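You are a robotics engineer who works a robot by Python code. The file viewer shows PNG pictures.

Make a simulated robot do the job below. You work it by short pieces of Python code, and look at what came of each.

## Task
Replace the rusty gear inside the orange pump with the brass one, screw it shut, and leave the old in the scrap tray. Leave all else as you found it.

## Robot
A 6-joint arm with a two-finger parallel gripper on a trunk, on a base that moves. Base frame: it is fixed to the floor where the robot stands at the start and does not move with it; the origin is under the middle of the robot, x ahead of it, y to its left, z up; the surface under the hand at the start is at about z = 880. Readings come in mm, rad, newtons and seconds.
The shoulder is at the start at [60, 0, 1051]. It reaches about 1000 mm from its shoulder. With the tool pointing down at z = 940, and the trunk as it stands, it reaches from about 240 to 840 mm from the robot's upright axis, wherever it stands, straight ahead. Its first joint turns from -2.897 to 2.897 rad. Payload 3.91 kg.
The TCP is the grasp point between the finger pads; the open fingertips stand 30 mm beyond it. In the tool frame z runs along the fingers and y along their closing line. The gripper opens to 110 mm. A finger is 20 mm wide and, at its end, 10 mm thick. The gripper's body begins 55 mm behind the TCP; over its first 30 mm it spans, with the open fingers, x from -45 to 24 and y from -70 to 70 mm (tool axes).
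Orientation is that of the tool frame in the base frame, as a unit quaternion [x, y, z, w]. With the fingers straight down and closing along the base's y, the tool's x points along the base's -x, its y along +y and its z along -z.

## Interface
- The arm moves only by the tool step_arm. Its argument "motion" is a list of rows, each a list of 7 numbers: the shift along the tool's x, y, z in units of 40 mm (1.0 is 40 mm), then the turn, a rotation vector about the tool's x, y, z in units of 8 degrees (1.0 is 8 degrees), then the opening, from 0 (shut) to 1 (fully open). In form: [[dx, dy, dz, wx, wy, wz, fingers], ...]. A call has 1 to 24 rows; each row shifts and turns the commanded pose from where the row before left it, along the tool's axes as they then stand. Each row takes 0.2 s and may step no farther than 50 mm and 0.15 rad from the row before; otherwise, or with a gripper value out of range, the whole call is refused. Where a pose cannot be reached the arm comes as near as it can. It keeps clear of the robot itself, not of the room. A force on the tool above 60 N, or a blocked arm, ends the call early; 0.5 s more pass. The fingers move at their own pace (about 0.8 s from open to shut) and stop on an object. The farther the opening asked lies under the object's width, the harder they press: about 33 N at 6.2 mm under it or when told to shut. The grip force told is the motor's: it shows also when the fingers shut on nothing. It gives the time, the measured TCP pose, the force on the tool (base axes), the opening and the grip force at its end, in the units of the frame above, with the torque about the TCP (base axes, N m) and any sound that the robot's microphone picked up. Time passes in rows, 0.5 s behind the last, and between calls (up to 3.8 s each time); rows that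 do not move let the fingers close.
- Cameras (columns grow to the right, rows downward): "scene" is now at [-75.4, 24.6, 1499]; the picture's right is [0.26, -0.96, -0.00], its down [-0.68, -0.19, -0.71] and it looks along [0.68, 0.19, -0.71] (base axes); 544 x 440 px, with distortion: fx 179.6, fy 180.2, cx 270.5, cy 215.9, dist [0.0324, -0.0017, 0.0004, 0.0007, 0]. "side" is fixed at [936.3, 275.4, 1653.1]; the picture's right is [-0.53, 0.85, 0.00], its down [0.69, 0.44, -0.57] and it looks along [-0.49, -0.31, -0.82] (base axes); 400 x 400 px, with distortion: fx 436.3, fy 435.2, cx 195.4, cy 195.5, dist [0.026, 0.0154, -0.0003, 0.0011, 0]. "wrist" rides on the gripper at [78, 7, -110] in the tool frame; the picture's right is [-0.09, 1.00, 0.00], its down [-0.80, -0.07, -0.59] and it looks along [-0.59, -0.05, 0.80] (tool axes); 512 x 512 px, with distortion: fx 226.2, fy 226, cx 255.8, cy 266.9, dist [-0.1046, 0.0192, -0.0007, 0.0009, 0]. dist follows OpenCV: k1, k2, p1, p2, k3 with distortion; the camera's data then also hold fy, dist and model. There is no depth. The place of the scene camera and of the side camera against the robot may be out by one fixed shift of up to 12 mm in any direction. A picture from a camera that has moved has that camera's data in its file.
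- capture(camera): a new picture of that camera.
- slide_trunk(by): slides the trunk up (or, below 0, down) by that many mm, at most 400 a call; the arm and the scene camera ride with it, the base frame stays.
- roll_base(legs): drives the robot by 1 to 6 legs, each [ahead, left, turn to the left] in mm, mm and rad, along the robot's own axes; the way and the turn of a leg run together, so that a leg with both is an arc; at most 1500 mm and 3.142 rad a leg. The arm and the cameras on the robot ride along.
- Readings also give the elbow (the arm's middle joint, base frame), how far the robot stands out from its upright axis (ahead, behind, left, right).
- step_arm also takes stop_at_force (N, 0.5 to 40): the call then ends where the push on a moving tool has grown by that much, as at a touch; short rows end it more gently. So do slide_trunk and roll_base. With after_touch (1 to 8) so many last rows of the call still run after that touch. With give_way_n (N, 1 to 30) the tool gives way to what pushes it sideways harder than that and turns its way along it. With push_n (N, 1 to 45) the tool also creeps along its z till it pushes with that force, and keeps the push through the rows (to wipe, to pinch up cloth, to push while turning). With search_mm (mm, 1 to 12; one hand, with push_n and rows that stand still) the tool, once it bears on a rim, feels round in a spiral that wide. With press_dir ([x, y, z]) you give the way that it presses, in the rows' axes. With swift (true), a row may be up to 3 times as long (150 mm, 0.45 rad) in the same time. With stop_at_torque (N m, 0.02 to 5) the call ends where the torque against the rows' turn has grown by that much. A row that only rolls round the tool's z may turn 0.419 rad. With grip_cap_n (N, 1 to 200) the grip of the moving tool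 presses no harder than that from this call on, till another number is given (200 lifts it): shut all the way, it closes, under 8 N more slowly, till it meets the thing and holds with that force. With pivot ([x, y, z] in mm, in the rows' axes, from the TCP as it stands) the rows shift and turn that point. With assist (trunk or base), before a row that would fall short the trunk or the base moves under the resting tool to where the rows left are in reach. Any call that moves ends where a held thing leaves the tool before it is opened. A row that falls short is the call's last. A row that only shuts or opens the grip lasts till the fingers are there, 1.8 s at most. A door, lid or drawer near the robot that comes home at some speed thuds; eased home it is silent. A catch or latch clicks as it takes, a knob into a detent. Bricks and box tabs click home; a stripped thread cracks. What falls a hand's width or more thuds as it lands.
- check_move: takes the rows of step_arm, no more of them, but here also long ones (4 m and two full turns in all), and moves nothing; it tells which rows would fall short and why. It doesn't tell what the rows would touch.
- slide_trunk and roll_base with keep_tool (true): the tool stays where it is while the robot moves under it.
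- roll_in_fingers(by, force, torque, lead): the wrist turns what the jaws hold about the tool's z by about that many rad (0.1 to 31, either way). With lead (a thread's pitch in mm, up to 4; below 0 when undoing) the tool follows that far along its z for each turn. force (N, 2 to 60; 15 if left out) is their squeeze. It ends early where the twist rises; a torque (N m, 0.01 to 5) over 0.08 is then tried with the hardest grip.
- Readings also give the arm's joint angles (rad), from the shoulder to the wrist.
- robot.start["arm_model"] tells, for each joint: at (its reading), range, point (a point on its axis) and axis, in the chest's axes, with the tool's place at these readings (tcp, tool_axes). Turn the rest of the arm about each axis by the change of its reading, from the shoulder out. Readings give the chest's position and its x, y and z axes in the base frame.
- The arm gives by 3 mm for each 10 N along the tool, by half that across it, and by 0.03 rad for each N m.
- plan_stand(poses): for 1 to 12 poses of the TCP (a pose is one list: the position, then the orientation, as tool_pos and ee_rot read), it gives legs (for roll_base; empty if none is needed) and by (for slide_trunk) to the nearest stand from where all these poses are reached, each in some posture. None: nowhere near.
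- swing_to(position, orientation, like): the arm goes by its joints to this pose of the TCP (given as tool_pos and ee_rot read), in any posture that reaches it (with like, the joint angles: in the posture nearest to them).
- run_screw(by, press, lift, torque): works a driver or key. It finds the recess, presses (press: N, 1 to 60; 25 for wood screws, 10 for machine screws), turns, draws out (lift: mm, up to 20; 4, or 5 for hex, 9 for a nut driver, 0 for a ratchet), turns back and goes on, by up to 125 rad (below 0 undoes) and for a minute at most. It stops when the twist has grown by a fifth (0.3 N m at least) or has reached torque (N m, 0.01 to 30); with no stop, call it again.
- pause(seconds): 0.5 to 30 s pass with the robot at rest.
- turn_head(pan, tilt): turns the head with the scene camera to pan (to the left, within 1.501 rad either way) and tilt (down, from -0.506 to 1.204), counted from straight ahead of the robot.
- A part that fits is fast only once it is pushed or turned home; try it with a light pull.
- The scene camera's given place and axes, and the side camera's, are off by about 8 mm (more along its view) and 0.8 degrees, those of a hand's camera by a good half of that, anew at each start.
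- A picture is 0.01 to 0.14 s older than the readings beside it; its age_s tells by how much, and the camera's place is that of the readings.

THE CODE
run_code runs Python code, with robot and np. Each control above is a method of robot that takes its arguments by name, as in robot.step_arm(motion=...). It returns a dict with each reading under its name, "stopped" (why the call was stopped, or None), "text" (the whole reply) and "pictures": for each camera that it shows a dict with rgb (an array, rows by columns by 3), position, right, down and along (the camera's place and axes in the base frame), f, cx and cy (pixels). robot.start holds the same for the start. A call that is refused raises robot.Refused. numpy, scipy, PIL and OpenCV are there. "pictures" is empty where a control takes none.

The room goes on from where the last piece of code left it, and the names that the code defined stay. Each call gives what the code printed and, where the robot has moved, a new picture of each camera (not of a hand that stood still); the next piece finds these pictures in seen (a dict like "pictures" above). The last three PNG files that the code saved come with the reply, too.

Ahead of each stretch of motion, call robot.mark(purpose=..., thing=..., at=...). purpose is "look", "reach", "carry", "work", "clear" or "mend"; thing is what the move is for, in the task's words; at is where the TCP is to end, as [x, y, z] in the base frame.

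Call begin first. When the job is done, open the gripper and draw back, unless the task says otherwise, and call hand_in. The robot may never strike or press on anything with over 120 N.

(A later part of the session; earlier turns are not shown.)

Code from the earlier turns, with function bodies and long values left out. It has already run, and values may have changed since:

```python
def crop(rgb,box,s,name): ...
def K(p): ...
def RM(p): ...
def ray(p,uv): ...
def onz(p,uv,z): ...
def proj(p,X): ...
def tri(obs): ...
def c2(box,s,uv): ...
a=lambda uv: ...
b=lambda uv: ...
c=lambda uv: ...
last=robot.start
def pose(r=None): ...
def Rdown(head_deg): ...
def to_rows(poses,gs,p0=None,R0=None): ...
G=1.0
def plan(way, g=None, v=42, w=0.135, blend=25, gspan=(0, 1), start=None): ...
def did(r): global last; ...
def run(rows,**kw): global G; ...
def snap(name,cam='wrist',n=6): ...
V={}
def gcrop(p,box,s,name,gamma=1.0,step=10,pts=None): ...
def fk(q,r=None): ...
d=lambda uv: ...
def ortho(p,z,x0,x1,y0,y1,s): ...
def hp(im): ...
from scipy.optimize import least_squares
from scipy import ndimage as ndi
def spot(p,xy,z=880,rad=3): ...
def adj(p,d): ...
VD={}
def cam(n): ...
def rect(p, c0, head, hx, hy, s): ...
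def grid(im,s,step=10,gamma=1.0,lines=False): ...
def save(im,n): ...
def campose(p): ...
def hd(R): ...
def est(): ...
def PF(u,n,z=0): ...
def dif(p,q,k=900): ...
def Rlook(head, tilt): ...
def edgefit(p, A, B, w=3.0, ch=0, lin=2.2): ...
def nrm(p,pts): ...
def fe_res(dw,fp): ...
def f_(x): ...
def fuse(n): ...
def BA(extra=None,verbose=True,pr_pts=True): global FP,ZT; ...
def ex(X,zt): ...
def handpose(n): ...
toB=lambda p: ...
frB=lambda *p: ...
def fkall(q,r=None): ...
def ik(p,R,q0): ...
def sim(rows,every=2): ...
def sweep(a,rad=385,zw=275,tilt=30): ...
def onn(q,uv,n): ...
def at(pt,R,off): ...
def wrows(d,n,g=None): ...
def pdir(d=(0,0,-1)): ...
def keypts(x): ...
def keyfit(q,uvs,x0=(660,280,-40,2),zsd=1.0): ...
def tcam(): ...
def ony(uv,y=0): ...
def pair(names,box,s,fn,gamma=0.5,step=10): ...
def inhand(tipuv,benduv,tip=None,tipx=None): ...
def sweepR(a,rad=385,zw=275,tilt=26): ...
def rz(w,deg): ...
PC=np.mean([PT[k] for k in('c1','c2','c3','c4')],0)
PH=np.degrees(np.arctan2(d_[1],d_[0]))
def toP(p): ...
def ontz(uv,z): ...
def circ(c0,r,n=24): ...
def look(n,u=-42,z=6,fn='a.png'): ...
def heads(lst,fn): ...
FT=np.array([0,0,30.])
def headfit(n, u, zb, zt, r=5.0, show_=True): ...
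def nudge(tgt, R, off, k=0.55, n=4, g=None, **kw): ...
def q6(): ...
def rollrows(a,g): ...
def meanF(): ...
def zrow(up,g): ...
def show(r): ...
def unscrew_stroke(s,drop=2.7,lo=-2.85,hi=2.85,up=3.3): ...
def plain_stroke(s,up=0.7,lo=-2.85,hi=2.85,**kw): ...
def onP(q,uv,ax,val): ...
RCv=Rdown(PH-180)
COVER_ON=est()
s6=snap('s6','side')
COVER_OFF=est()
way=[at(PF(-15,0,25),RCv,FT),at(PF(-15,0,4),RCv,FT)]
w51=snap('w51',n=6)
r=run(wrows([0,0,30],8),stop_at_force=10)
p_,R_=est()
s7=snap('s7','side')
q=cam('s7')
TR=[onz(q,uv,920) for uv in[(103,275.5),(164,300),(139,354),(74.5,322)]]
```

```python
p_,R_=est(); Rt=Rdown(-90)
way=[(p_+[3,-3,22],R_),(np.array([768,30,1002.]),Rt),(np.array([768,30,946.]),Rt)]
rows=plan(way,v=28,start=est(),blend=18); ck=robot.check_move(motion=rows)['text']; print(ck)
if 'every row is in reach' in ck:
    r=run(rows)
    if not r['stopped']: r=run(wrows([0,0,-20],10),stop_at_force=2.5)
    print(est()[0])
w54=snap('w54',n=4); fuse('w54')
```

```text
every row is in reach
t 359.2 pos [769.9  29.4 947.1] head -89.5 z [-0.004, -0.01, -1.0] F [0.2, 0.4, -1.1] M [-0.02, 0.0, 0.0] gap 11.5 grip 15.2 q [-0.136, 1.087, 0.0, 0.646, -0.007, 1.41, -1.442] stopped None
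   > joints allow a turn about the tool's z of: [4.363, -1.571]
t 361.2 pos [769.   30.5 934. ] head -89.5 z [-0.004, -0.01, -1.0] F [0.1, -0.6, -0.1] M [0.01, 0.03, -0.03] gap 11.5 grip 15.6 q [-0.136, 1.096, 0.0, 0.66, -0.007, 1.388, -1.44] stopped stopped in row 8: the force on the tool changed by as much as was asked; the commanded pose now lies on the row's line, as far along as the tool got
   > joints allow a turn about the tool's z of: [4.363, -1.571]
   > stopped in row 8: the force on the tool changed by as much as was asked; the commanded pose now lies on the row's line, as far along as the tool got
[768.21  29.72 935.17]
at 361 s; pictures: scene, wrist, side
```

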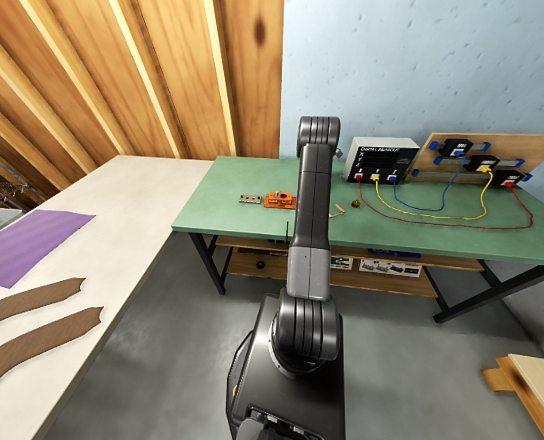

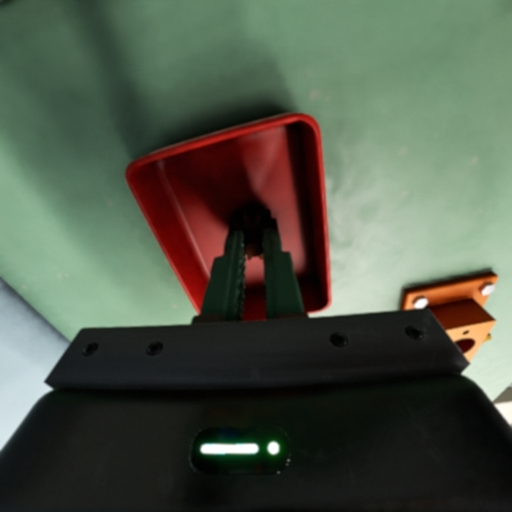

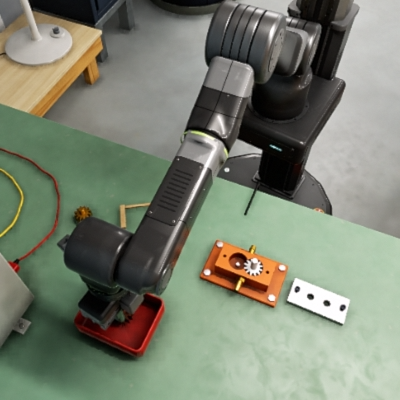

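```python
def gearfit(q,c0,z,ch=lambda im:im[...,0],rs=(14,15,16),arc=None,free=True):
    g=ch(np.asarray(q['rgb'],float)); th=np.radians(np.arange(0,360,1.) if arc is None else np.arange(arc[0],arc[1],1.))
    def harm(c):
        H=0
        for r_ in rs:
            uv=proj(q,np.c_[c[0]+r_*np.cos(th),c[1]+r_*np.sin(th),np.full(len(th),z)]); v=ndi.map_coordinates(g,[uv[:,1],uv[:,0]],order=1)
            H+=((v-v.mean())*np.exp(12j*th)).mean()
        return H
    from scipy.optimize import minimize
    c=np.array(c0[:2],float)
    if free: c=minimize(lambda c:-abs(harm(c)),c,method='Nelder-Mead',options=dict(initial_simplex=[c,c+[1,0],c+[0,1]],xatol=.01)).x
    H=harm(c); return c,np.degrees(np.angle(H))/12%30,abs(H)
brass=lambda im:im[...,0]-im[...,2]
for z in(896,898,900):
    print(z,[gearfit(cam(n),(647,-173),z,brass) for n in('w1','w2','w3','s4')])
s8=snap('s8','side')
print('drive',gearfit(cam('w50'),PF(15,0),918,lambda im:im[...,2]),gearfit(cam('s6'),PF(15,0),918,lambda im:im[...,2]),gearfit(cam('s8'),PF(15,0),918,lambda im:im[...,2]),PH%30,PF(15,0))
save(grid(rect(cam('w2'),[647,-173,898],0,25,25,14),14,5,0.7),'a.png')
save(grid(rect(cam('s8'),PF(0,0,-12),PH,56,30,8),8,5,0.7),'b.png')
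```

```text
896 [(array([ 644.23, -177.52]), np.float64(10.648110323472094), np.float64(25.017216904717014)), (array([ 645.03, -177.18]), np.float64(10.874591227667908), np.float64(28.772664978451882)), (array([ 645.31, -176.91]), np.float64(10.99788291859908), np.float64(30.616669878025373)), (array([ 645.31, -175.74]), np.float64(10.537129746573617), np.float64(4.917109731070896))]
898 [(array([ 642.81, -169.24]), np.float64(10.702024648043379), np.float64(26.97831272451066)), (array([ 644.56, -177.02]), np.float64(10.895636536640135), np.float64(28.13950420772929)), (array([ 644.78, -176.84]), np.float64(10.991254851750506), np.float64(29.976490981984345)), (array([ 646.1 , -174.55]), np.float64(10.61919432856813), np.float64(4.938498748067459))]
900 [(array([ 642.48, -169.04]), np.float64(10.69581885725202), np.float64(26.577222738689432)), (array([ 644.06, -176.88]), np.float64(10.913768085078026), np.float64(27.307972064016813)), (array([ 644.3 , -176.68]), np.float64(10.940946281157677), np.float64(29.016888208620504)), (array([ 646.96, -173.4 ]), np.float64(10.934830976709238), np.float64(4.963006912119423))]
drive (array([573.59, 185.76]), np.float64(9.03832292600673), np.float64(162.95291176550631)) (array([573.66, 185.55]), np.float64(8.707217552042943), np.float64(84.81995759581908)) (array([573.56, 185.6 ]), np.float64(8.516356111383267), np.float64(85.53533591473709)) 8.52981053084244 [573.69 185.8  930.06]
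at 361 s; pictures: a.png, b.png
```

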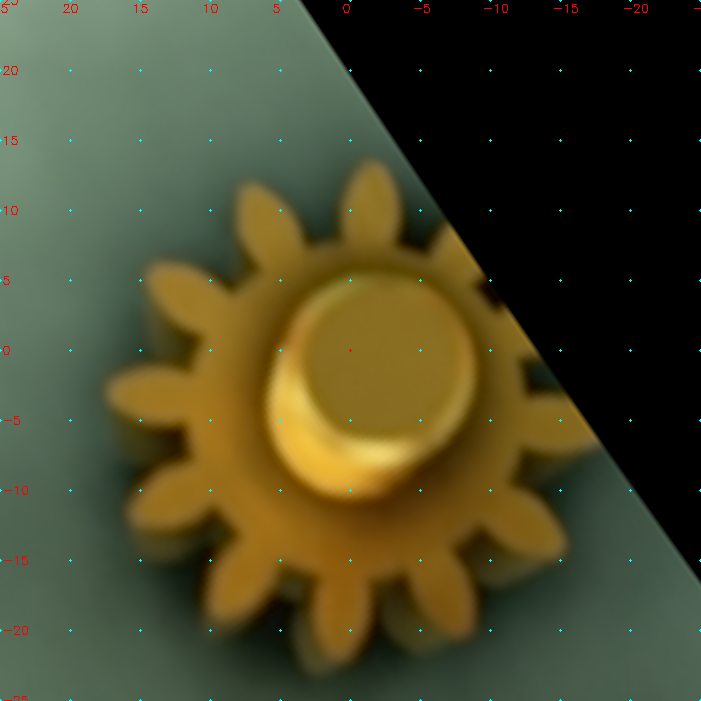

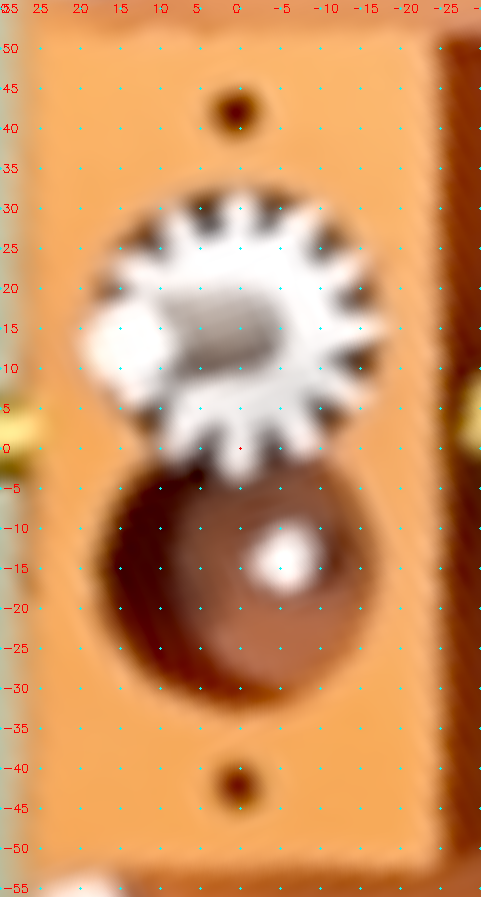

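```python
for z in(895,897,899):
    print(z,[(f[0].round(1).tolist(),round(f[1],1),round(f[2])) for f in [gearfit(cam(n),(643,-173.7),z,brass) for n in('w1','w2','w3','s4')]])
gc,gph,_=gearfit(cam('w1'),(643,-173.7),897,brass)
want=(PH+15)%30; dh=(gph-want+15)%30-15; Rg=Rdown(PH-180+dh); print(gc,gph,want,dh)
robot.mark(purpose='clear',thing='rusty gear',at=[768,30,985])
r=run([zrow(0,22/110)])
robot.mark(purpose='reach',thing='brass gear',at=[*map(float,gc),930.5])
p_,R_=est()
way=[(p_+[0,0,50],R_),(np.r_[gc+[3,5],985],Rg),(np.r_[gc,945],Rg)]
r=run(plan(way,v=32,start=est(),blend=20)); print(est()[0])
w55=snap('w55',n=6); fuse('w55')
gcrop(w55,(200,180,310,290),8,'a.png',0.7,10,pts=proj(cam('w55'),np.r_[circ(np.r_[gc,908.5],6,12),np.r_[gc,897]+17.5*np.array([[np.cos(t),np.sin(t),0] for t in np.radians(gph+30*np.arange(12))])]))
```

```text
895 [([642.9, -173.7], np.float64(25.8), 63), ([643.2, -173.6], np.float64(25.9), 63), ([643.1, -173.4], np.float64(25.7), 75), ([645.0, -176.4], np.float64(10.6), 5)]
897 [([642.6, -173.5], np.float64(25.8), 63), ([642.8, -173.4], np.float64(25.9), 63), ([642.6, -173.1], np.float64(25.6), 73), ([641.9, -174.1], np.float64(26.4), 7)]
899 [([642.2, -173.2], np.float64(25.8), 63), ([642.3, -173.2], np.float64(25.8), 62), ([642.3, -173.1], np.float64(25.7), 71), ([642.7, -172.9], np.float64(26.4), 7)]
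[ 642.57 -173.45] 25.80460500018061 23.52981053084244 2.274794469338172
t 361.9 pos [769.   30.5 934.1] head -89.5 z [-0.004, -0.01, -1.0] F [0.1, -0.4, 0.1] M [0.02, 0.02, 0.01] gap 22.2 grip 0.0 q [-0.136, 1.096, 0.0, 0.658, -0.007, 1.389, -1.44] stopped None
   > mean force: [-0.18, 0.05, 0.02]
   > joints allow a turn about the tool's z of: [4.363, -1.571]
t 365.3 pos [ 641.9 -171.1  945.9] head -79.9 z [0.001, 0.004, -1.0] F [0.9, -0.3, 0.2] M [0.0, 0.0, -0.01] gap 22.2 grip 0.1 q [0.18, 0.848, 0.0, 1.121, 0.002, 1.171, -1.93] stopped None
   > joints allow a turn about the tool's z of: [4.887, -1.047]
[ 642.1  -171.94  946.08]
at 365 s; pictures: scene, wrist, side, a.png
```

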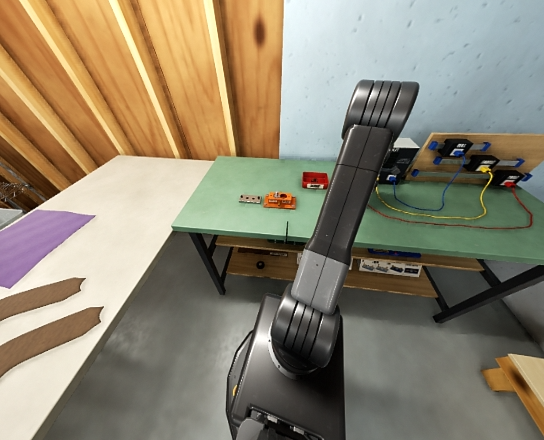

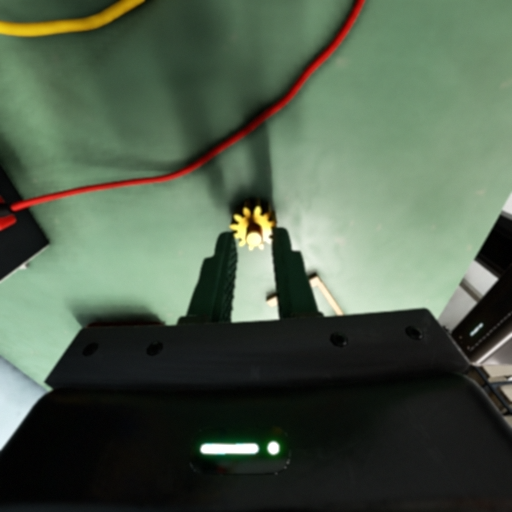

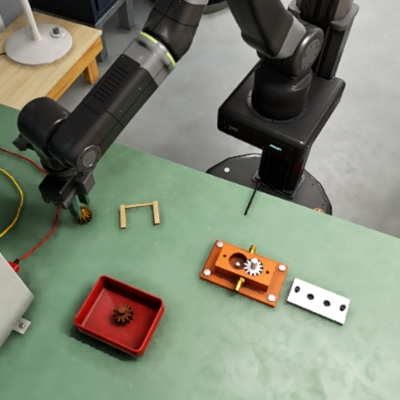

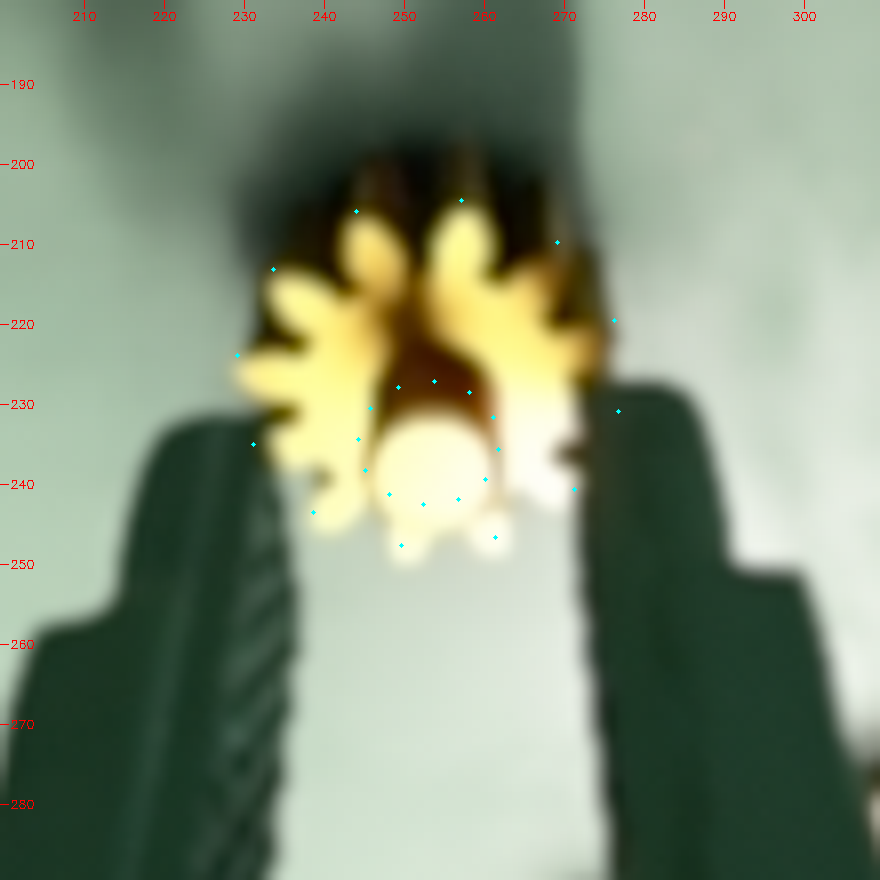

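```python
r=run(wrows([0.2,-0.4,931.6-est()[0][2]],4,18/110),stop_at_force=4); print(est()[0])
r=run([zrow(0,7/110)])
GG=est(); r=run(wrows([0,0,22],3))
w56=snap('w56',n=8); fuse('w56')
def toolcam(n):
    q=tcam(); q['rgb']=V[n]['rgb']; return q
save(grid(rect(toolcam('w56'),[0,0,33.6],0,26,26,14),14,5,0.55),'a.png')
gcrop(w56,(200,180,310,290),8,'b.png',0.6,10)
```

```text
t 366.5 pos [ 642.9 -171.5  931. ] head -79.9 z [-0.0, 0.003, -1.0] F [0.5, 0.2, 0.6] M [0.0, 0.04, 0.02] gap 18.4 grip 0.0 q [0.18, 0.867, 0.0, 1.134, 0.002, 1.138, -1.93] stopped None
   > joints allow a turn about the tool's z of: [4.887, -1.047]
[ 642.62 -171.48  931.1 ]
t 367.4 pos [ 642.  -171.1  930.6] head -79.6 z [-0.002, 0.004, -1.0] F [-0.3, 0.0, -0.2] M [-0.01, 0.0, 0.0] gap 11.3 grip 21.9 q [0.182, 0.867, 0.0, 1.133, 0.002, 1.141, -1.932] stopped None
   > mean force: [-0.13, 0.27, 0.16]
   > joints allow a turn about the tool's z of: [4.887, -1.047]
t 368.6 pos [ 640.4 -172.7  951.6] head -79.6 z [-0.002, 0.004, -1.0] F [0.6, 0.2, -0.4] M [-0.02, 0.03, 0.02] gap 11.0 grip 21.4 q [0.182, 0.84, 0.0, 1.121, 0.002, 1.183, -1.932] stopped None
   > joints allow a turn about the tool's z of: [4.887, -1.047]
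at 369 s; pictures: scene, wrist, side, a.png, b.png
```

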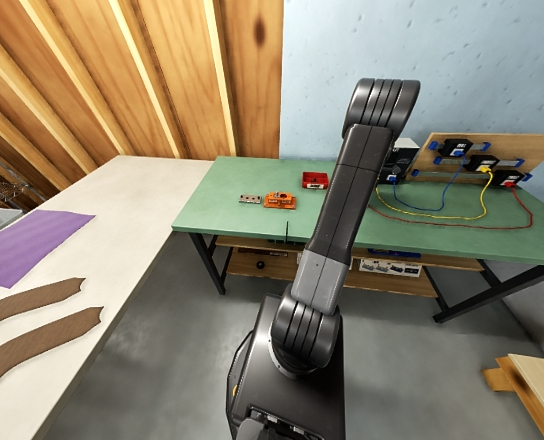

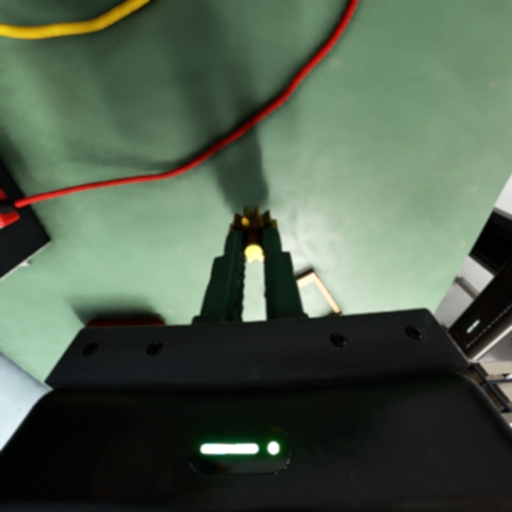

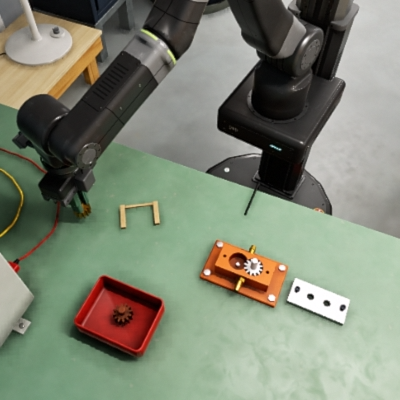

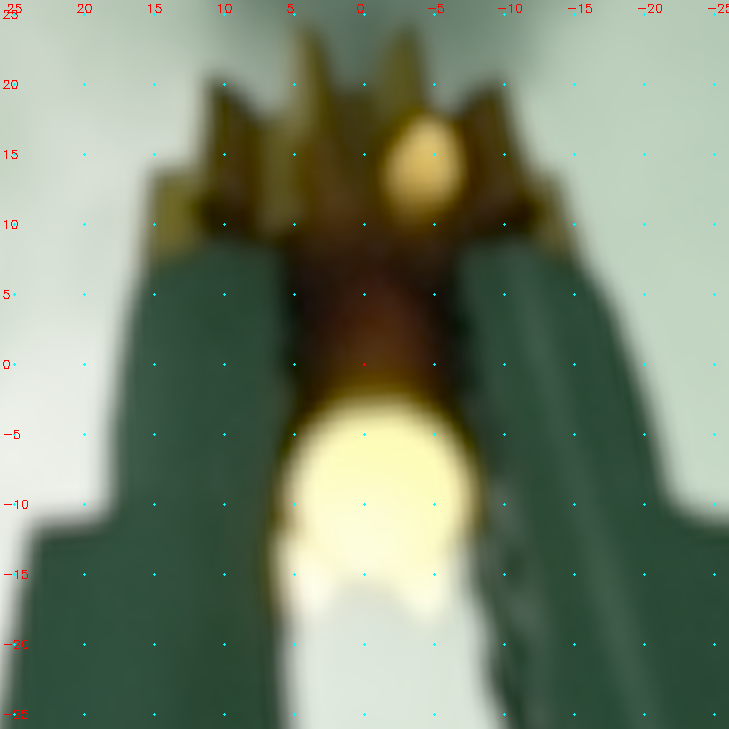

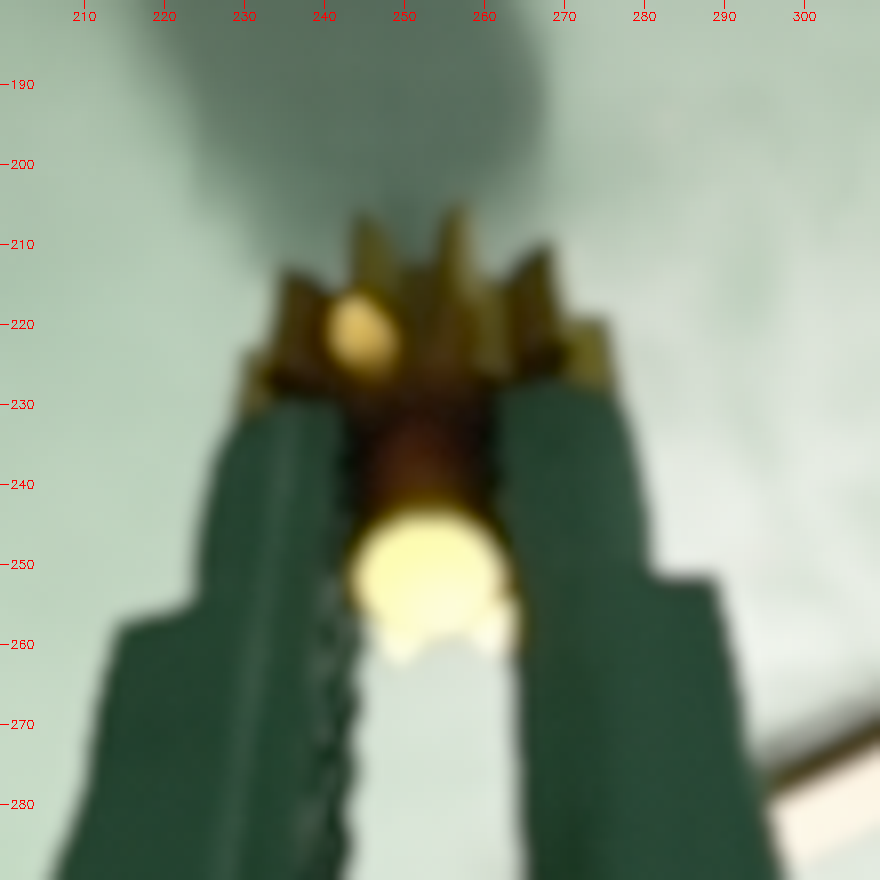

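```python
GB=np.array([0,0,51.])
p_,R_=est()
robot.mark(purpose='carry',thing='brass gear',at=at(PF(-15,0,-30),RCv,GB)[0].tolist())
way=[(p_+[-4,20,36],R_),at(PF(-17,0,10),RCv,GB),at(PF(-15,0,-7),RCv,GB)]
r=run(plan(way,v=28,start=est(),blend=15)+[zrow(0,G)]*2)
def blob(n,X,rad,dark,ch=lambda im:im[...,0]):
    q=cam(n); s=8; im=ch(rect(q,X,0,rad,rad,s)); H=im.shape[0]; yy,xx=np.mgrid[:H,:H]; msk=np.hypot(yy-H//2,xx-H//2)<H//2
    lo,hi=np.percentile(im[msk],[6,94]); m=(im<(lo+hi)/2) if dark else (im>(lo+hi)/2)
    lab,_=ndi.label(m&msk); m=ndi.binary_fill_holes(lab==lab[H//2,H//2])
    return tuple(proj(q,np.array(X)+[(H//2-yy[m].mean())/s,(H//2-xx[m].mean())/s,0])[0])
def locate(n,feats):
    obs=[blob(n,*f) for f in feats]; X=np.array([f[0] for f in feats]); VD.pop(n,None); q=cam(n)
    f=lambda d:np.r_[(proj(adj(q,d),X)-obs).ravel()/0.2,d/np.array([.8,.8,.8,.0015,.0015,.0015])]
    s=least_squares(f,np.zeros(6),x_scale=[1,1,1,.002,.002,.002]); VD[n]=s.x; print('  fit',s.fun.round(1)); return handpose(n)
blue=lambda im:im[...,2]/(im[...,0]+10)
# bolts in the frame of the housing, from the top view
q=cam('w50'); hA=onz(q,blob('w50',PF(-42,0,-12),5.5,True),918.06); hB=onz(q,blob('w50',PF(42,0,-12),5.5,True),918.06); print(toP([hA,hB]))
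for sg in(1,-1): print([toP(onz(cam(n),blob(n,PF(-64,33*sg,-37),9,False,blue),893)) for n in('w50','w52','w53','w46')])
w57=snap('w57',n=6); fuse('w57')
gcrop(w57,(190,130,320,300),6,'a.png',0.7,10,pts=proj(cam('w57'),np.r_[circ(PF(-15,0,-12),17.8,24),[PF(-42,0,-12),PF(15,0,15)]]))
p_,R_=est(); print(toP(p_+R_.apply(GB)))
```

```text
t 372.7 pos [578.6 156.4 972. ] head -81.4 z [0.005, -0.004, -1.0] F [1.1, -0.4, -2.1] M [0.03, 0.03, -0.02] gap 11.0 grip 21.5 q [-0.415, 0.686, 0.0, 1.339, -0.005, 1.114, -1.306] stopped None
   > mean force: [-0.05, 0.17, -1.35]
   > joints allow a turn about the tool's z of: [4.189, -1.571]
[[-42.38   0.21 -12.  ]
 [ 42.37   0.38 -12.  ]]
[array([-64.42,  33.32, -37.06]), array([-63.43,  32.81, -37.06]), array([-63.69,  33.1 , -37.06]), array([-63.74,  33.63, -37.06])]
[array([-64.08, -33.12, -37.06]), array([-63.57, -33.33, -37.06]), array([-63.75, -32.92, -37.06]), array([-63.67, -33.04, -37.06])]
[-14.46  -0.21  -8.54]
at 373 s; pictures: scene, wrist, side, a.png
```

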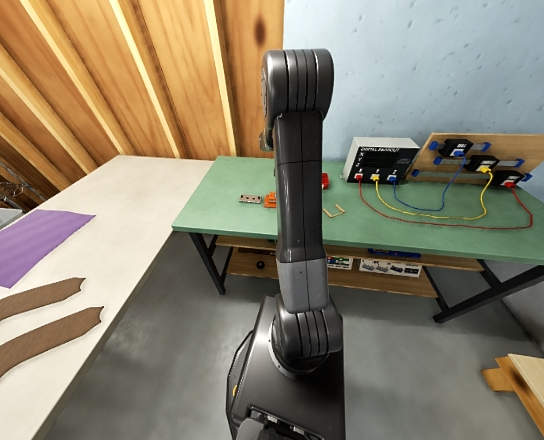

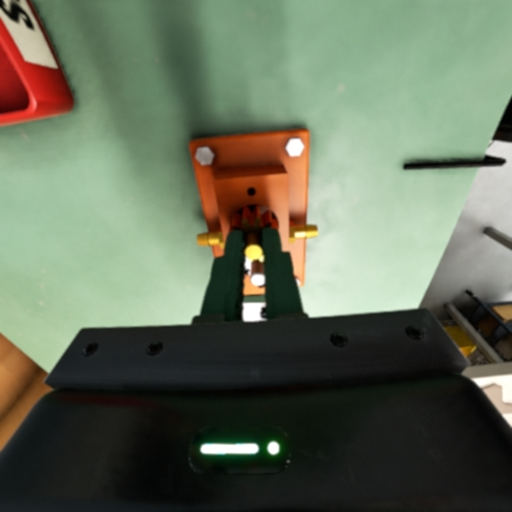

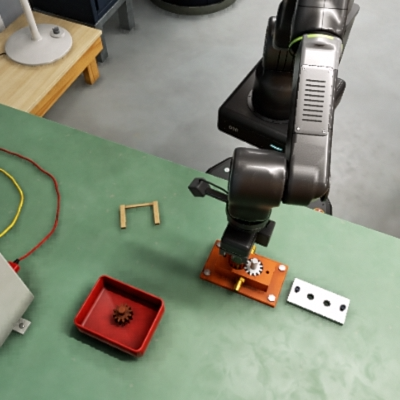

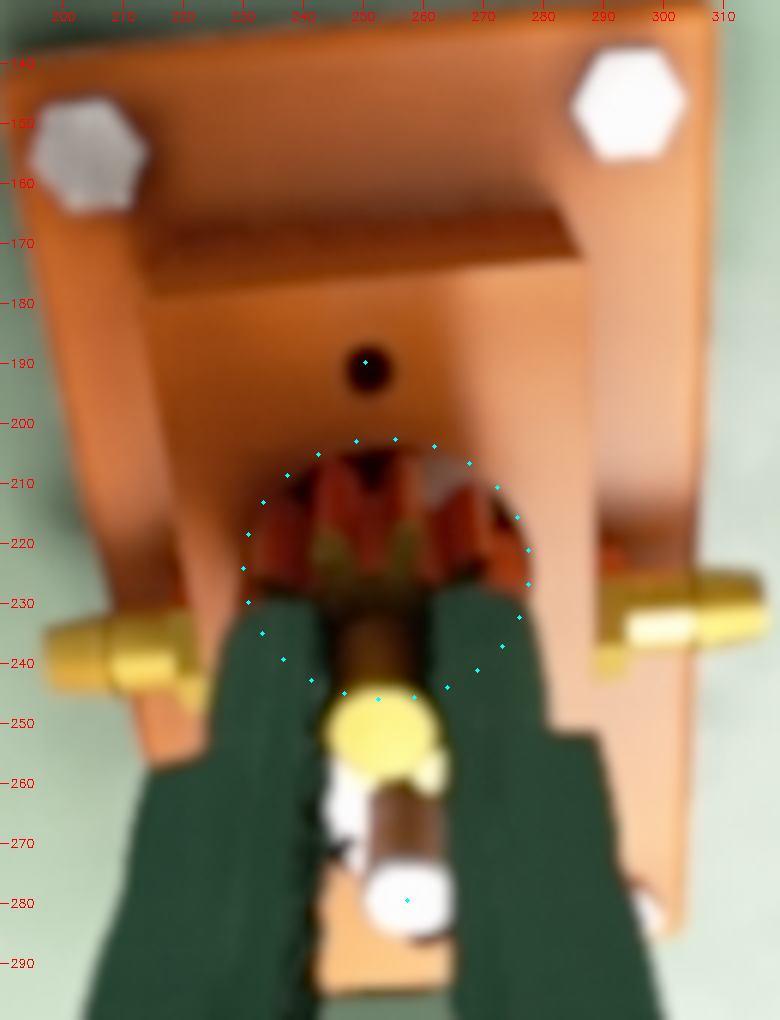

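```python
FH=[(PF(-42.2,0.1,-12),5.5,True),(PF(-64,33.15,-37),9,False,blue),(PF(-64,-33.15,-37),9,False,blue)]
tips=np.array([ontz(uv,51) for uv in[(234.6,213.1),(245,205.6),(256.3,204.5),(267.4,209.8)]]); print(tips)
ang=np.radians([-45,-15,15,45]); print(tips[:,:2]-17.5*np.c_[np.cos(ang),np.sin(ang)], ontz((252.8,251.5),19))
for n in('w52','w53','w57'):
    p_,R_=locate(n,FH); print(n,toP(p_),'pocket in tool',R_.inv().apply(PF(-15,0,-12)-p_),hd(R_)-PH+180,toP(PC+R_.apply([0,0,1000])))
print('rusty stub in tool',ontz((252.6,249.7),21))
```

```text
[[ 13.11 -12.25  51.  ]
 [ 17.95  -4.3   51.  ]
 [ 18.03   3.56  51.  ]
 [ 13.47  10.96  51.  ]]
[[ 0.74  0.12]
 [ 1.05  0.22]
 [ 1.13 -0.97]
 [ 1.1  -1.42]] [ 0.21 -0.33 19.  ]
  fit [-0.1 -2.4  1.1  0.8 -1.   1.8  0.2 -0.9 -0.2 -0.2  0.2 -0.3]
w52 [-13.58   0.6   20.83] pocket in tool [ 1.64 -0.56 32.82] -0.245880989005002 [   6.78   -1.32 -999.98]
  fit [ 0.7 -2.7  0.7  1.1 -1.5  1.6  0.  -0.7 -0.1 -0.3 -0.1 -0.4]
w53 [-14.93   0.96  50.76] pocket in tool [ 0.44 -0.93 62.76] -0.21679040012233486 [   5.89   -0.47 -999.98]
  fit [ 0.6 -3.2  0.8  1.3 -1.5  1.9 -0.5 -1.4 -0.1 -0.2 -0.2 -0.5]
w57 [-15.17  -0.39  41.9 ] pocket in tool [-0.38  0.6  53.9 ] 0.14542232411949385 [  -3.88   -3.93 -999.98]
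rusty stub in tool [ 0.28 -0.47 21.  ]
at 373 s; pictures: none, as the robot has not moved
```

```python
FH[0]=(PF(-42,0.1,-12),5.5,True); FH[1]=(PF(-64.4,33.15,-37),9,False,blue); FH[2]=(PF(-64.4,-33.15,-37),9,False,blue)
GB=np.array([0.6,-0.4,51.])
r=run(wrows(PF(0.9,0.8,-2)-PC,2)+wrows([0,0,-21],14),stop_at_force=4)
w58=snap('w58',n=6); fuse('w58'); p_,R_=locate('w58',FH); print(toP(p_+R_.apply(GB)))
gcrop(w58,(190,130,320,300),6,'a.png',0.7,10,pts=proj(cam('w58'),np.r_[circ(PF(-15,0,-12),17.8,24),[PF(-42,0,-12),PF(15,0,15)]]))
```

```text
t 374.1 pos [578.8 157.5 969. ] head -81.4 z [0.005, -0.004, -1.0] F [-0.3, 0.4, -0.9] M [-0.04, 0.0, 0.0] gap 11.0 grip 21.5 q [-0.417, 0.689, 0.0, 1.342, -0.007, 1.107, -1.302] stopped stopped in row 4: the force on the tool changed by as much as was asked; the commanded pose now lies on the row's line, as far along as the tool got
   > joints allow a turn about the tool's z of: [4.189, -1.571]
   > stopped in row 4: the force on the tool changed by as much as was asked; the commanded pose now lies on the row's line, as far along as the tool got
  fit [ 0.8 -0.7  0.1  0.  -0.9  0.5  0.1 -1.  -1.   0.3 -0.  -0.4]
[-15.42  -0.62 -11.59]
at 374 s; pictures: scene, wrist, side, a.png
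```

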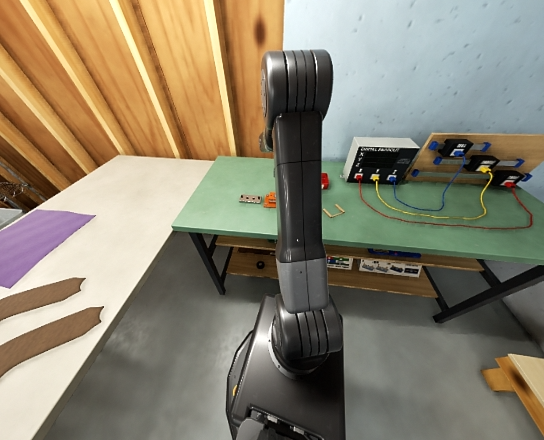

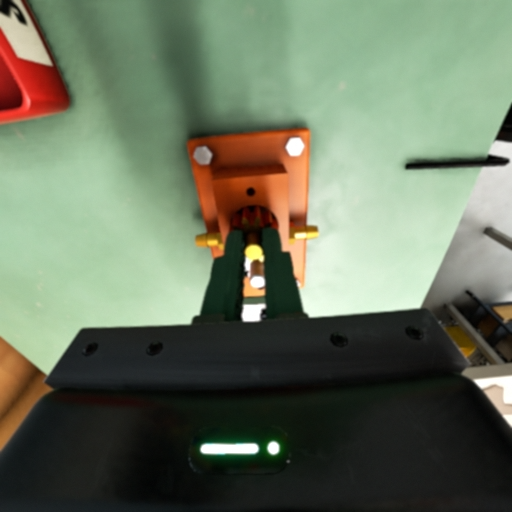

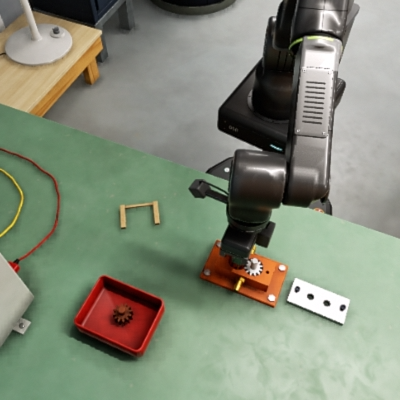

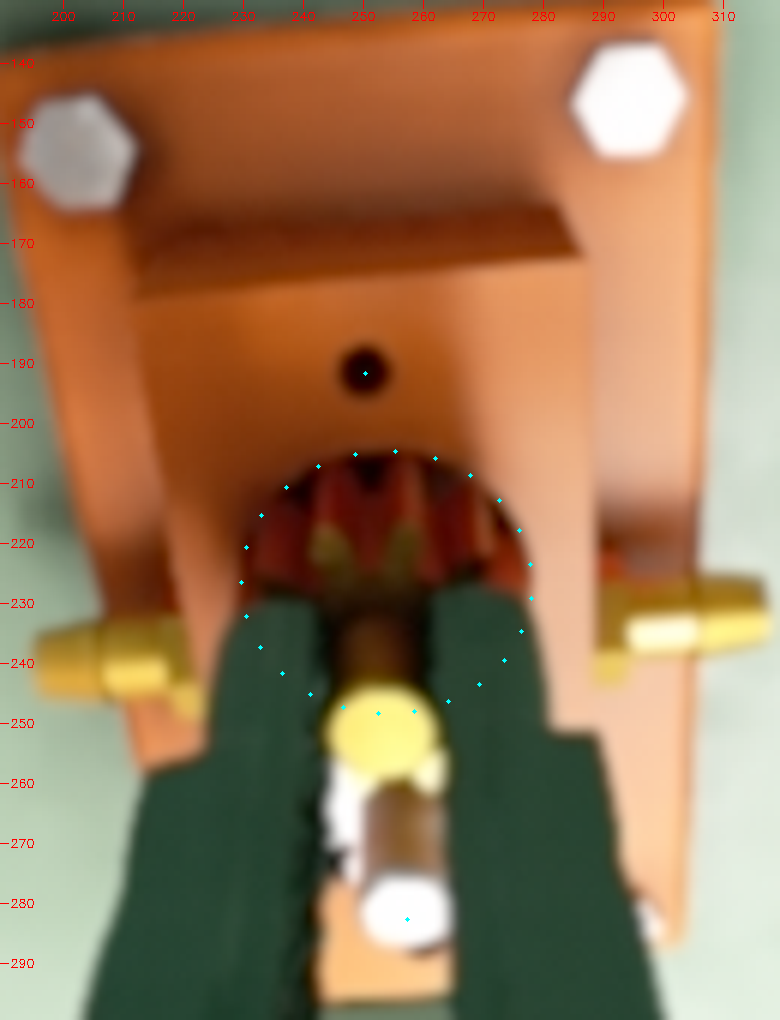

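```python
p,R=est()
print(p, toP(p), toP(p+R.apply(GB)), G, q6())
print(last['text'][:1200])
```

```text
[578.11 157.7  969.34] [-13.45  -0.2   39.28] [-14.27  -0.76 -11.71] 0.06363636363636363 -1.302
time: 374.1
tool_pos: [578.8, 157.5, 969.0]
ee_rot: [0.758, -0.652, 0.003, 0.0]
contact_force: [-0.3, 0.4, -0.9]
moment: [-0.04, 0.0, 0.0]
finger_gap: 11.0
grasp_force: 21.5
joint angles: [-0.417, 0.689, 0.0, 1.342, -0.007, 1.107, -1.302]
elbow: [275.2, 92.4, 1382.0]
joints allow a turn about the tool's z of: [4.189, -1.571]
trunk travel left (down, up): [-431.0, 109.0]
robot x, y, heading: [-1.0, -2.4, 0.001]
stands out: [637.0, 280.0, 280.0, 280.0]
chest position: [1.0, 1.0, 1015.6]
chest axes: [[1.0, 0.0, -0.0013], [0.0, 1.0, -0.0007], [0.0013, 0.0007, 1.0]]
head pan, tilt: [0.267, 0.787]
stopped in row 4: the force on the tool changed by as much as was asked; the commanded pose now lies on the row's line, as far along as the tool got
at 374 s; pictures: none, as the robot has not moved
```

```python
p_=snap('w59',n=8)
ps=[robot.capture(camera='wrist') for _ in range(1)]
print(ps[0].keys())
gcrop(V['w59'],(176,130,336,290),6,'a.png',gamma=0.7)
```

```text
dict_keys(['stopped', 'text', 'taken', 'pictures'])
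at 374 s; pictures: a.png
```

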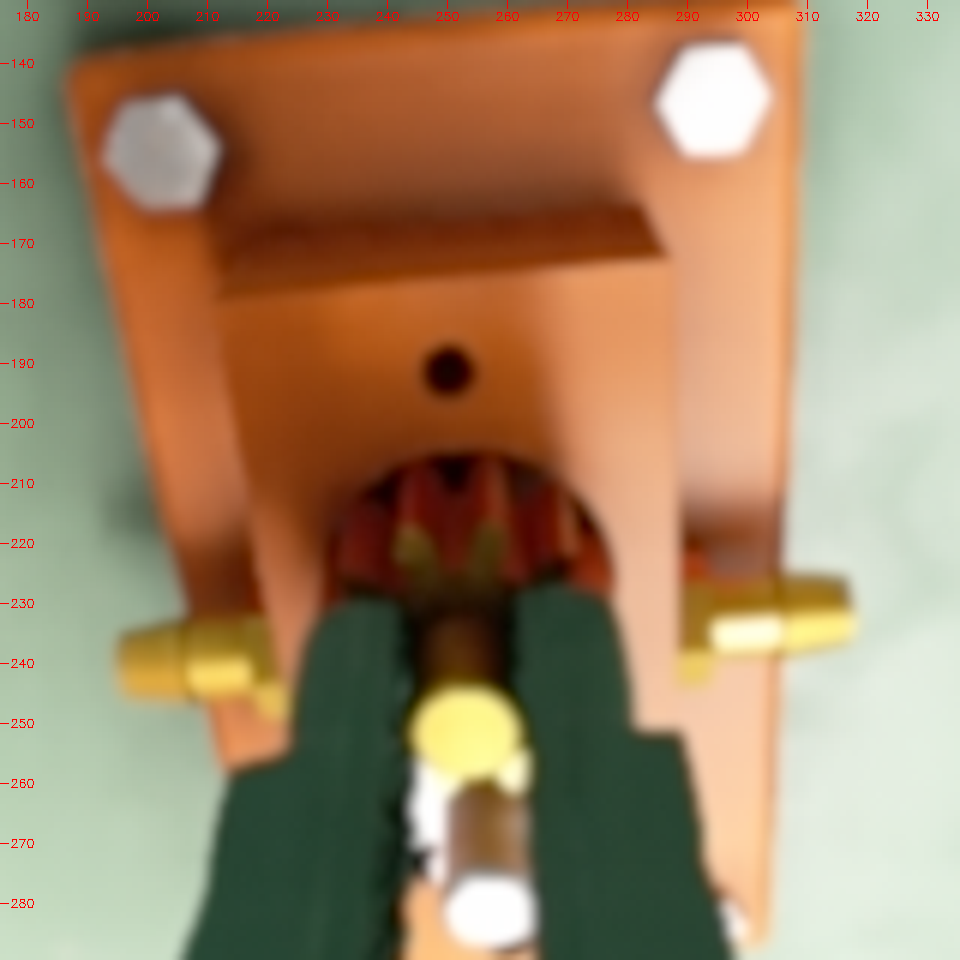

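```python
print(locate('w59',FH))
print(locate('w58',FH))
```

```text
  fit [ 0.7 -0.9 -0.   0.2 -0.9  0.4 -0.7 -1.4 -0.9  0.4 -0.3 -0.4]
(array([578.11, 156.55, 969.51]), Rotation.from_matrix(array([[ 0.15, -0.99,  0.  ],
                            [-0.99, -0.15, -0.  ],
                            [ 0.  , -0.  , -1.  ]])))
  fit [ 0.7 -0.7  0.1  0.1 -0.9  0.5  0.1 -1.  -1.   0.3 -0.1 -0.4]
(array([578.12, 156.57, 969.47]), Rotation.from_matrix(array([[ 0.15, -0.99,  0.  ],
                            [-0.99, -0.15, -0.  ],
                            [ 0.  , -0.  , -1.  ]])))
at 374 s; pictures: none, as the robot has not moved
```

```python
robot.mark(purpose='work',thing='brass gear',at=[578.6,156.8,951])
d=PF(0.4,0.5,0)-PF(0,0,0)
r=run(wrows(d,1))
r=run([[0,0,0,0,0,0,G]]*6,push_n=8,search_mm=2,press_dir=pdir())
print(r['text'])
p,R=est(); print(toP(p+R.apply(GB)))
```

```text
t 374.4 pos [578.8 157.5 969.1] head -81.4 z [0.005, -0.004, -1.0] F [-0.1, -0.7, -1.1] M [-0.02, -0.03, -0.01] gap 11.0 grip 21.3 q [-0.417, 0.689, 0.0, 1.342, -0.007, 1.107, -1.302] stopped None
   > joints allow a turn about the tool's z of: [4.189, -1.571]
t 382.1 pos [579.2 155.7 950.3] head -79.9 z [-0.001, 0.011, -1.0] F [-5.2, 2.0, -0.6] M [0.05, 0.1, 0.02] gap 11.0 grip 21.5 q [-0.408, 0.716, 0.0, 1.354, 0.012, 1.068, -1.344] stopped stopped in row 6: it sank and bears again, or is held from two sides; the commanded pose is now the measured one
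   > mean force: [-0.05, -1.66, 5.26]
   > joints allow a turn about the tool's z of: [4.363, -1.571]
   > the tool went since the first touch: [0.6, -1.3, 0.1]
   > stopped in row 6: it sank and bears again, or is held from two sides; the commanded pose is now the measured one
time: 382.1
tool_pos: [579.2, 155.7, 950.3]
ee_rot: [0.767, -0.642, -0.004, -0.004]
contact_force: [-5.2, 2.0, -0.6]
mean force: [-0.05, -1.66, 5.26]
moment: [0.05, 0.1, 0.02]
finger_gap: 11.0
grasp_force: 21.5
joint angles: [-0.408, 0.716, 0.0, 1.354, 0.012, 1.068, -1.344]
elbow: [282.9, 94.6, 1372.7]
joints allow a turn about the tool's z of: [4.363, -1.571]
the tool went since the first touch: [0.6, -1.3, 0.1]
trunk travel left (down, up): [-431.0, 109.0]
robot x, y, heading: [-1.0, -2.5, 0.001]
stands out: [638.0, 280.0, 280.0, 280.0]
chest position: [0.5, 1.1, 1015.5]
chest axes: [[1.0, -0.0005, -0.0008], [0.0005, 1.0, -0.001], [0.0008, 0.001, 1.0]]
head pan, tilt: [0.267, 0.787]
stopped in row 6: it sank and bears again, or is held from two sides; the commanded pose is now the measured one
[-15.11  -1.1  -29.89]
at 382 s; pictures: scene, wrist, side
```

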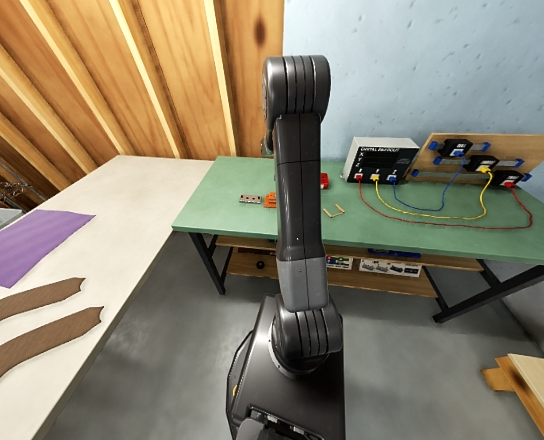

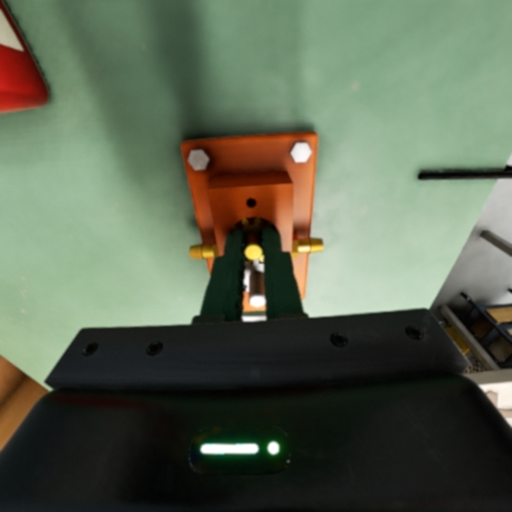

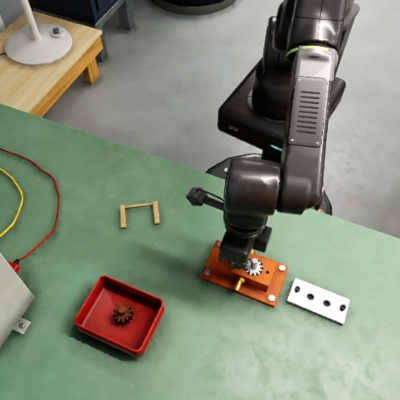

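```python
print(COVER_OFF, COVER_ON)
pc_,Rc_=COVER_OFF
robot.mark(purpose='clear',thing='brass gear',at=[float(v) for v in at(PF(-15,0,30),RCv,FT)[0]])
run([zrow(0,20/110)])
robot.mark(purpose='reach',thing='pump cover',at=[float(v) for v in pc_])
way=[at(PF(-15,0,32),RCv,FT),at(PF(120,-1,32),RCv,FT),(pc_+[0,0,22],RCv)]
run(plan(way,g=64/110,v=36,blend=18,gspan=(0.1,0.7),start=est()))
snap('w60'); snap('s9','side')
p,R=est(); print(toP(p+R.apply(FT)))
gcrop(V['s9'],(190,225,360,335),6,'a.png',gamma=0.9)
gcrop(V['w60'],(150,0,360,320),3,'b.png',gamma=0.9)
```

```text
(array([555.45, 315.07, 914.51]), Rotation.from_matrix(array([[ 0.14, -0.99, -0.  ],
                            [-0.99, -0.14,  0.01],
                            [-0.01,  0.  , -1.  ]]))) (array([575.62, 172.93, 954.83]), Rotation.from_matrix(array([[ 0.15, -0.99, -0.  ],
                            [-0.99, -0.15, -0.  ],
                            [ 0.  ,  0.  , -1.  ]])))
t 383.6 pos [579.3 156.2 950.6] head -79.9 z [-0.005, 0.009, -1.0] F [-0.1, 0.4, 0.1] M [-0.03, 0.03, 0.04] gap 20.0 grip 0.1 q [-0.41, 0.717, 0.0, 1.353, 0.012, 1.073, -1.344] stopped None
   > mean force: [-0.38, -0.02, -0.13]
   > joints allow a turn about the tool's z of: [4.363, -1.571]
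t 385.6 pos [556.2 315.9 933.8] head -81.2 z [0.002, -0.004, -1.0] F [-0.1, 0.3, 0.3] M [0.0, -0.03, 0.01] gap 64.3 grip 0.1 q [-0.679, 0.824, 0.0, 1.21, -0.005, 1.105, -1.042] stopped None
   > joints allow a turn about the tool's z of: [4.014, -1.92]
[146.39  -1.92 -25.93]
at 386 s; pictures: scene, wrist, side, a.png, b.png
```

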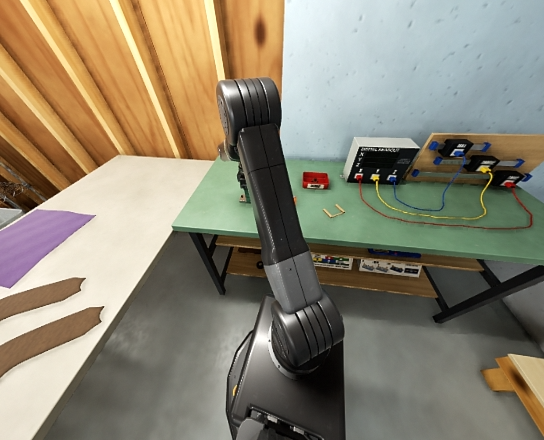

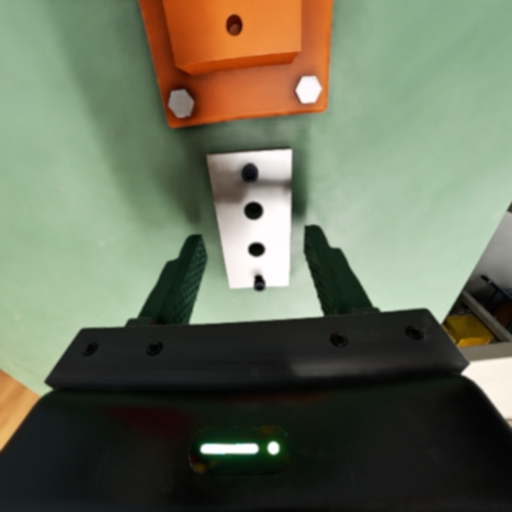

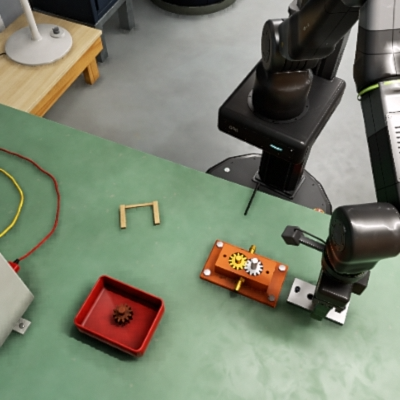

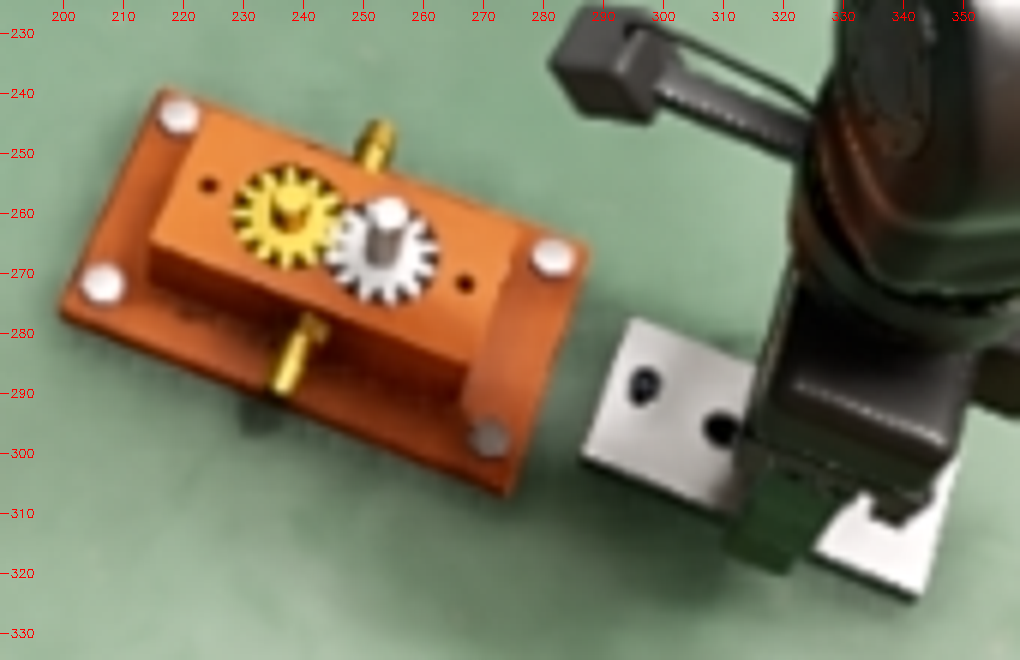

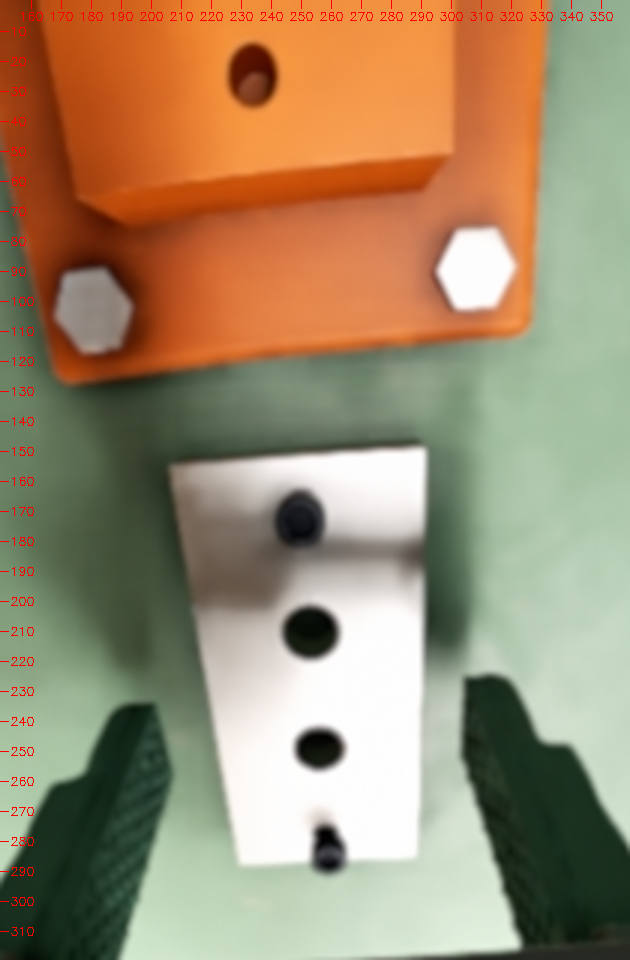

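```python
tgt=pc_+Rc_.apply(FT)
nudge(tgt,RCv,FT,k=0.6,n=3)
run([zrow(0,0)]+[zrow(0,0)])
snap('w61')
p,R=est(); print(toP(p+R.apply(FT)))
a=V['w49']['rgb'];b=V['w61']['rgb']
gcrop(V['w49'],(180,150,330,320),5,'a.png',gamma=0.9)
gcrop(V['w61'],(180,150,330,320),5,'b.png',gamma=0.9)
```

```text
t 386.6 pos [555.4 315.8 913.5] head -81.2 z [0.004, -0.001, -1.0] F [-0.1, 0.2, 0.1] M [-0.01, -0.03, -0.02] gap 64.3 grip 0.0 q [-0.679, 0.85, 0.0, 1.225, -0.003, 1.061, -1.044] stopped None
   > joints allow a turn about the tool's z of: [4.014, -1.92]
  at [146.03  -1.61 -45.96]
t 387.9 pos [555.  314.9 913.5] head -81.2 z [0.009, -0.002, -1.0] F [0.4, -0.1, -0.5] M [0.04, -0.02, 0.0] gap 50.2 grip 33.0 q [-0.681, 0.848, 0.0, 1.229, -0.007, 1.056, -1.038] stopped None
   > mean force: [-0.41, -0.15, 0.29]
   > joints allow a turn about the tool's z of: [4.014, -1.92]
[144.68  -0.97 -46.39]
at 388 s; pictures: scene, wrist, side, a.png, b.png
```

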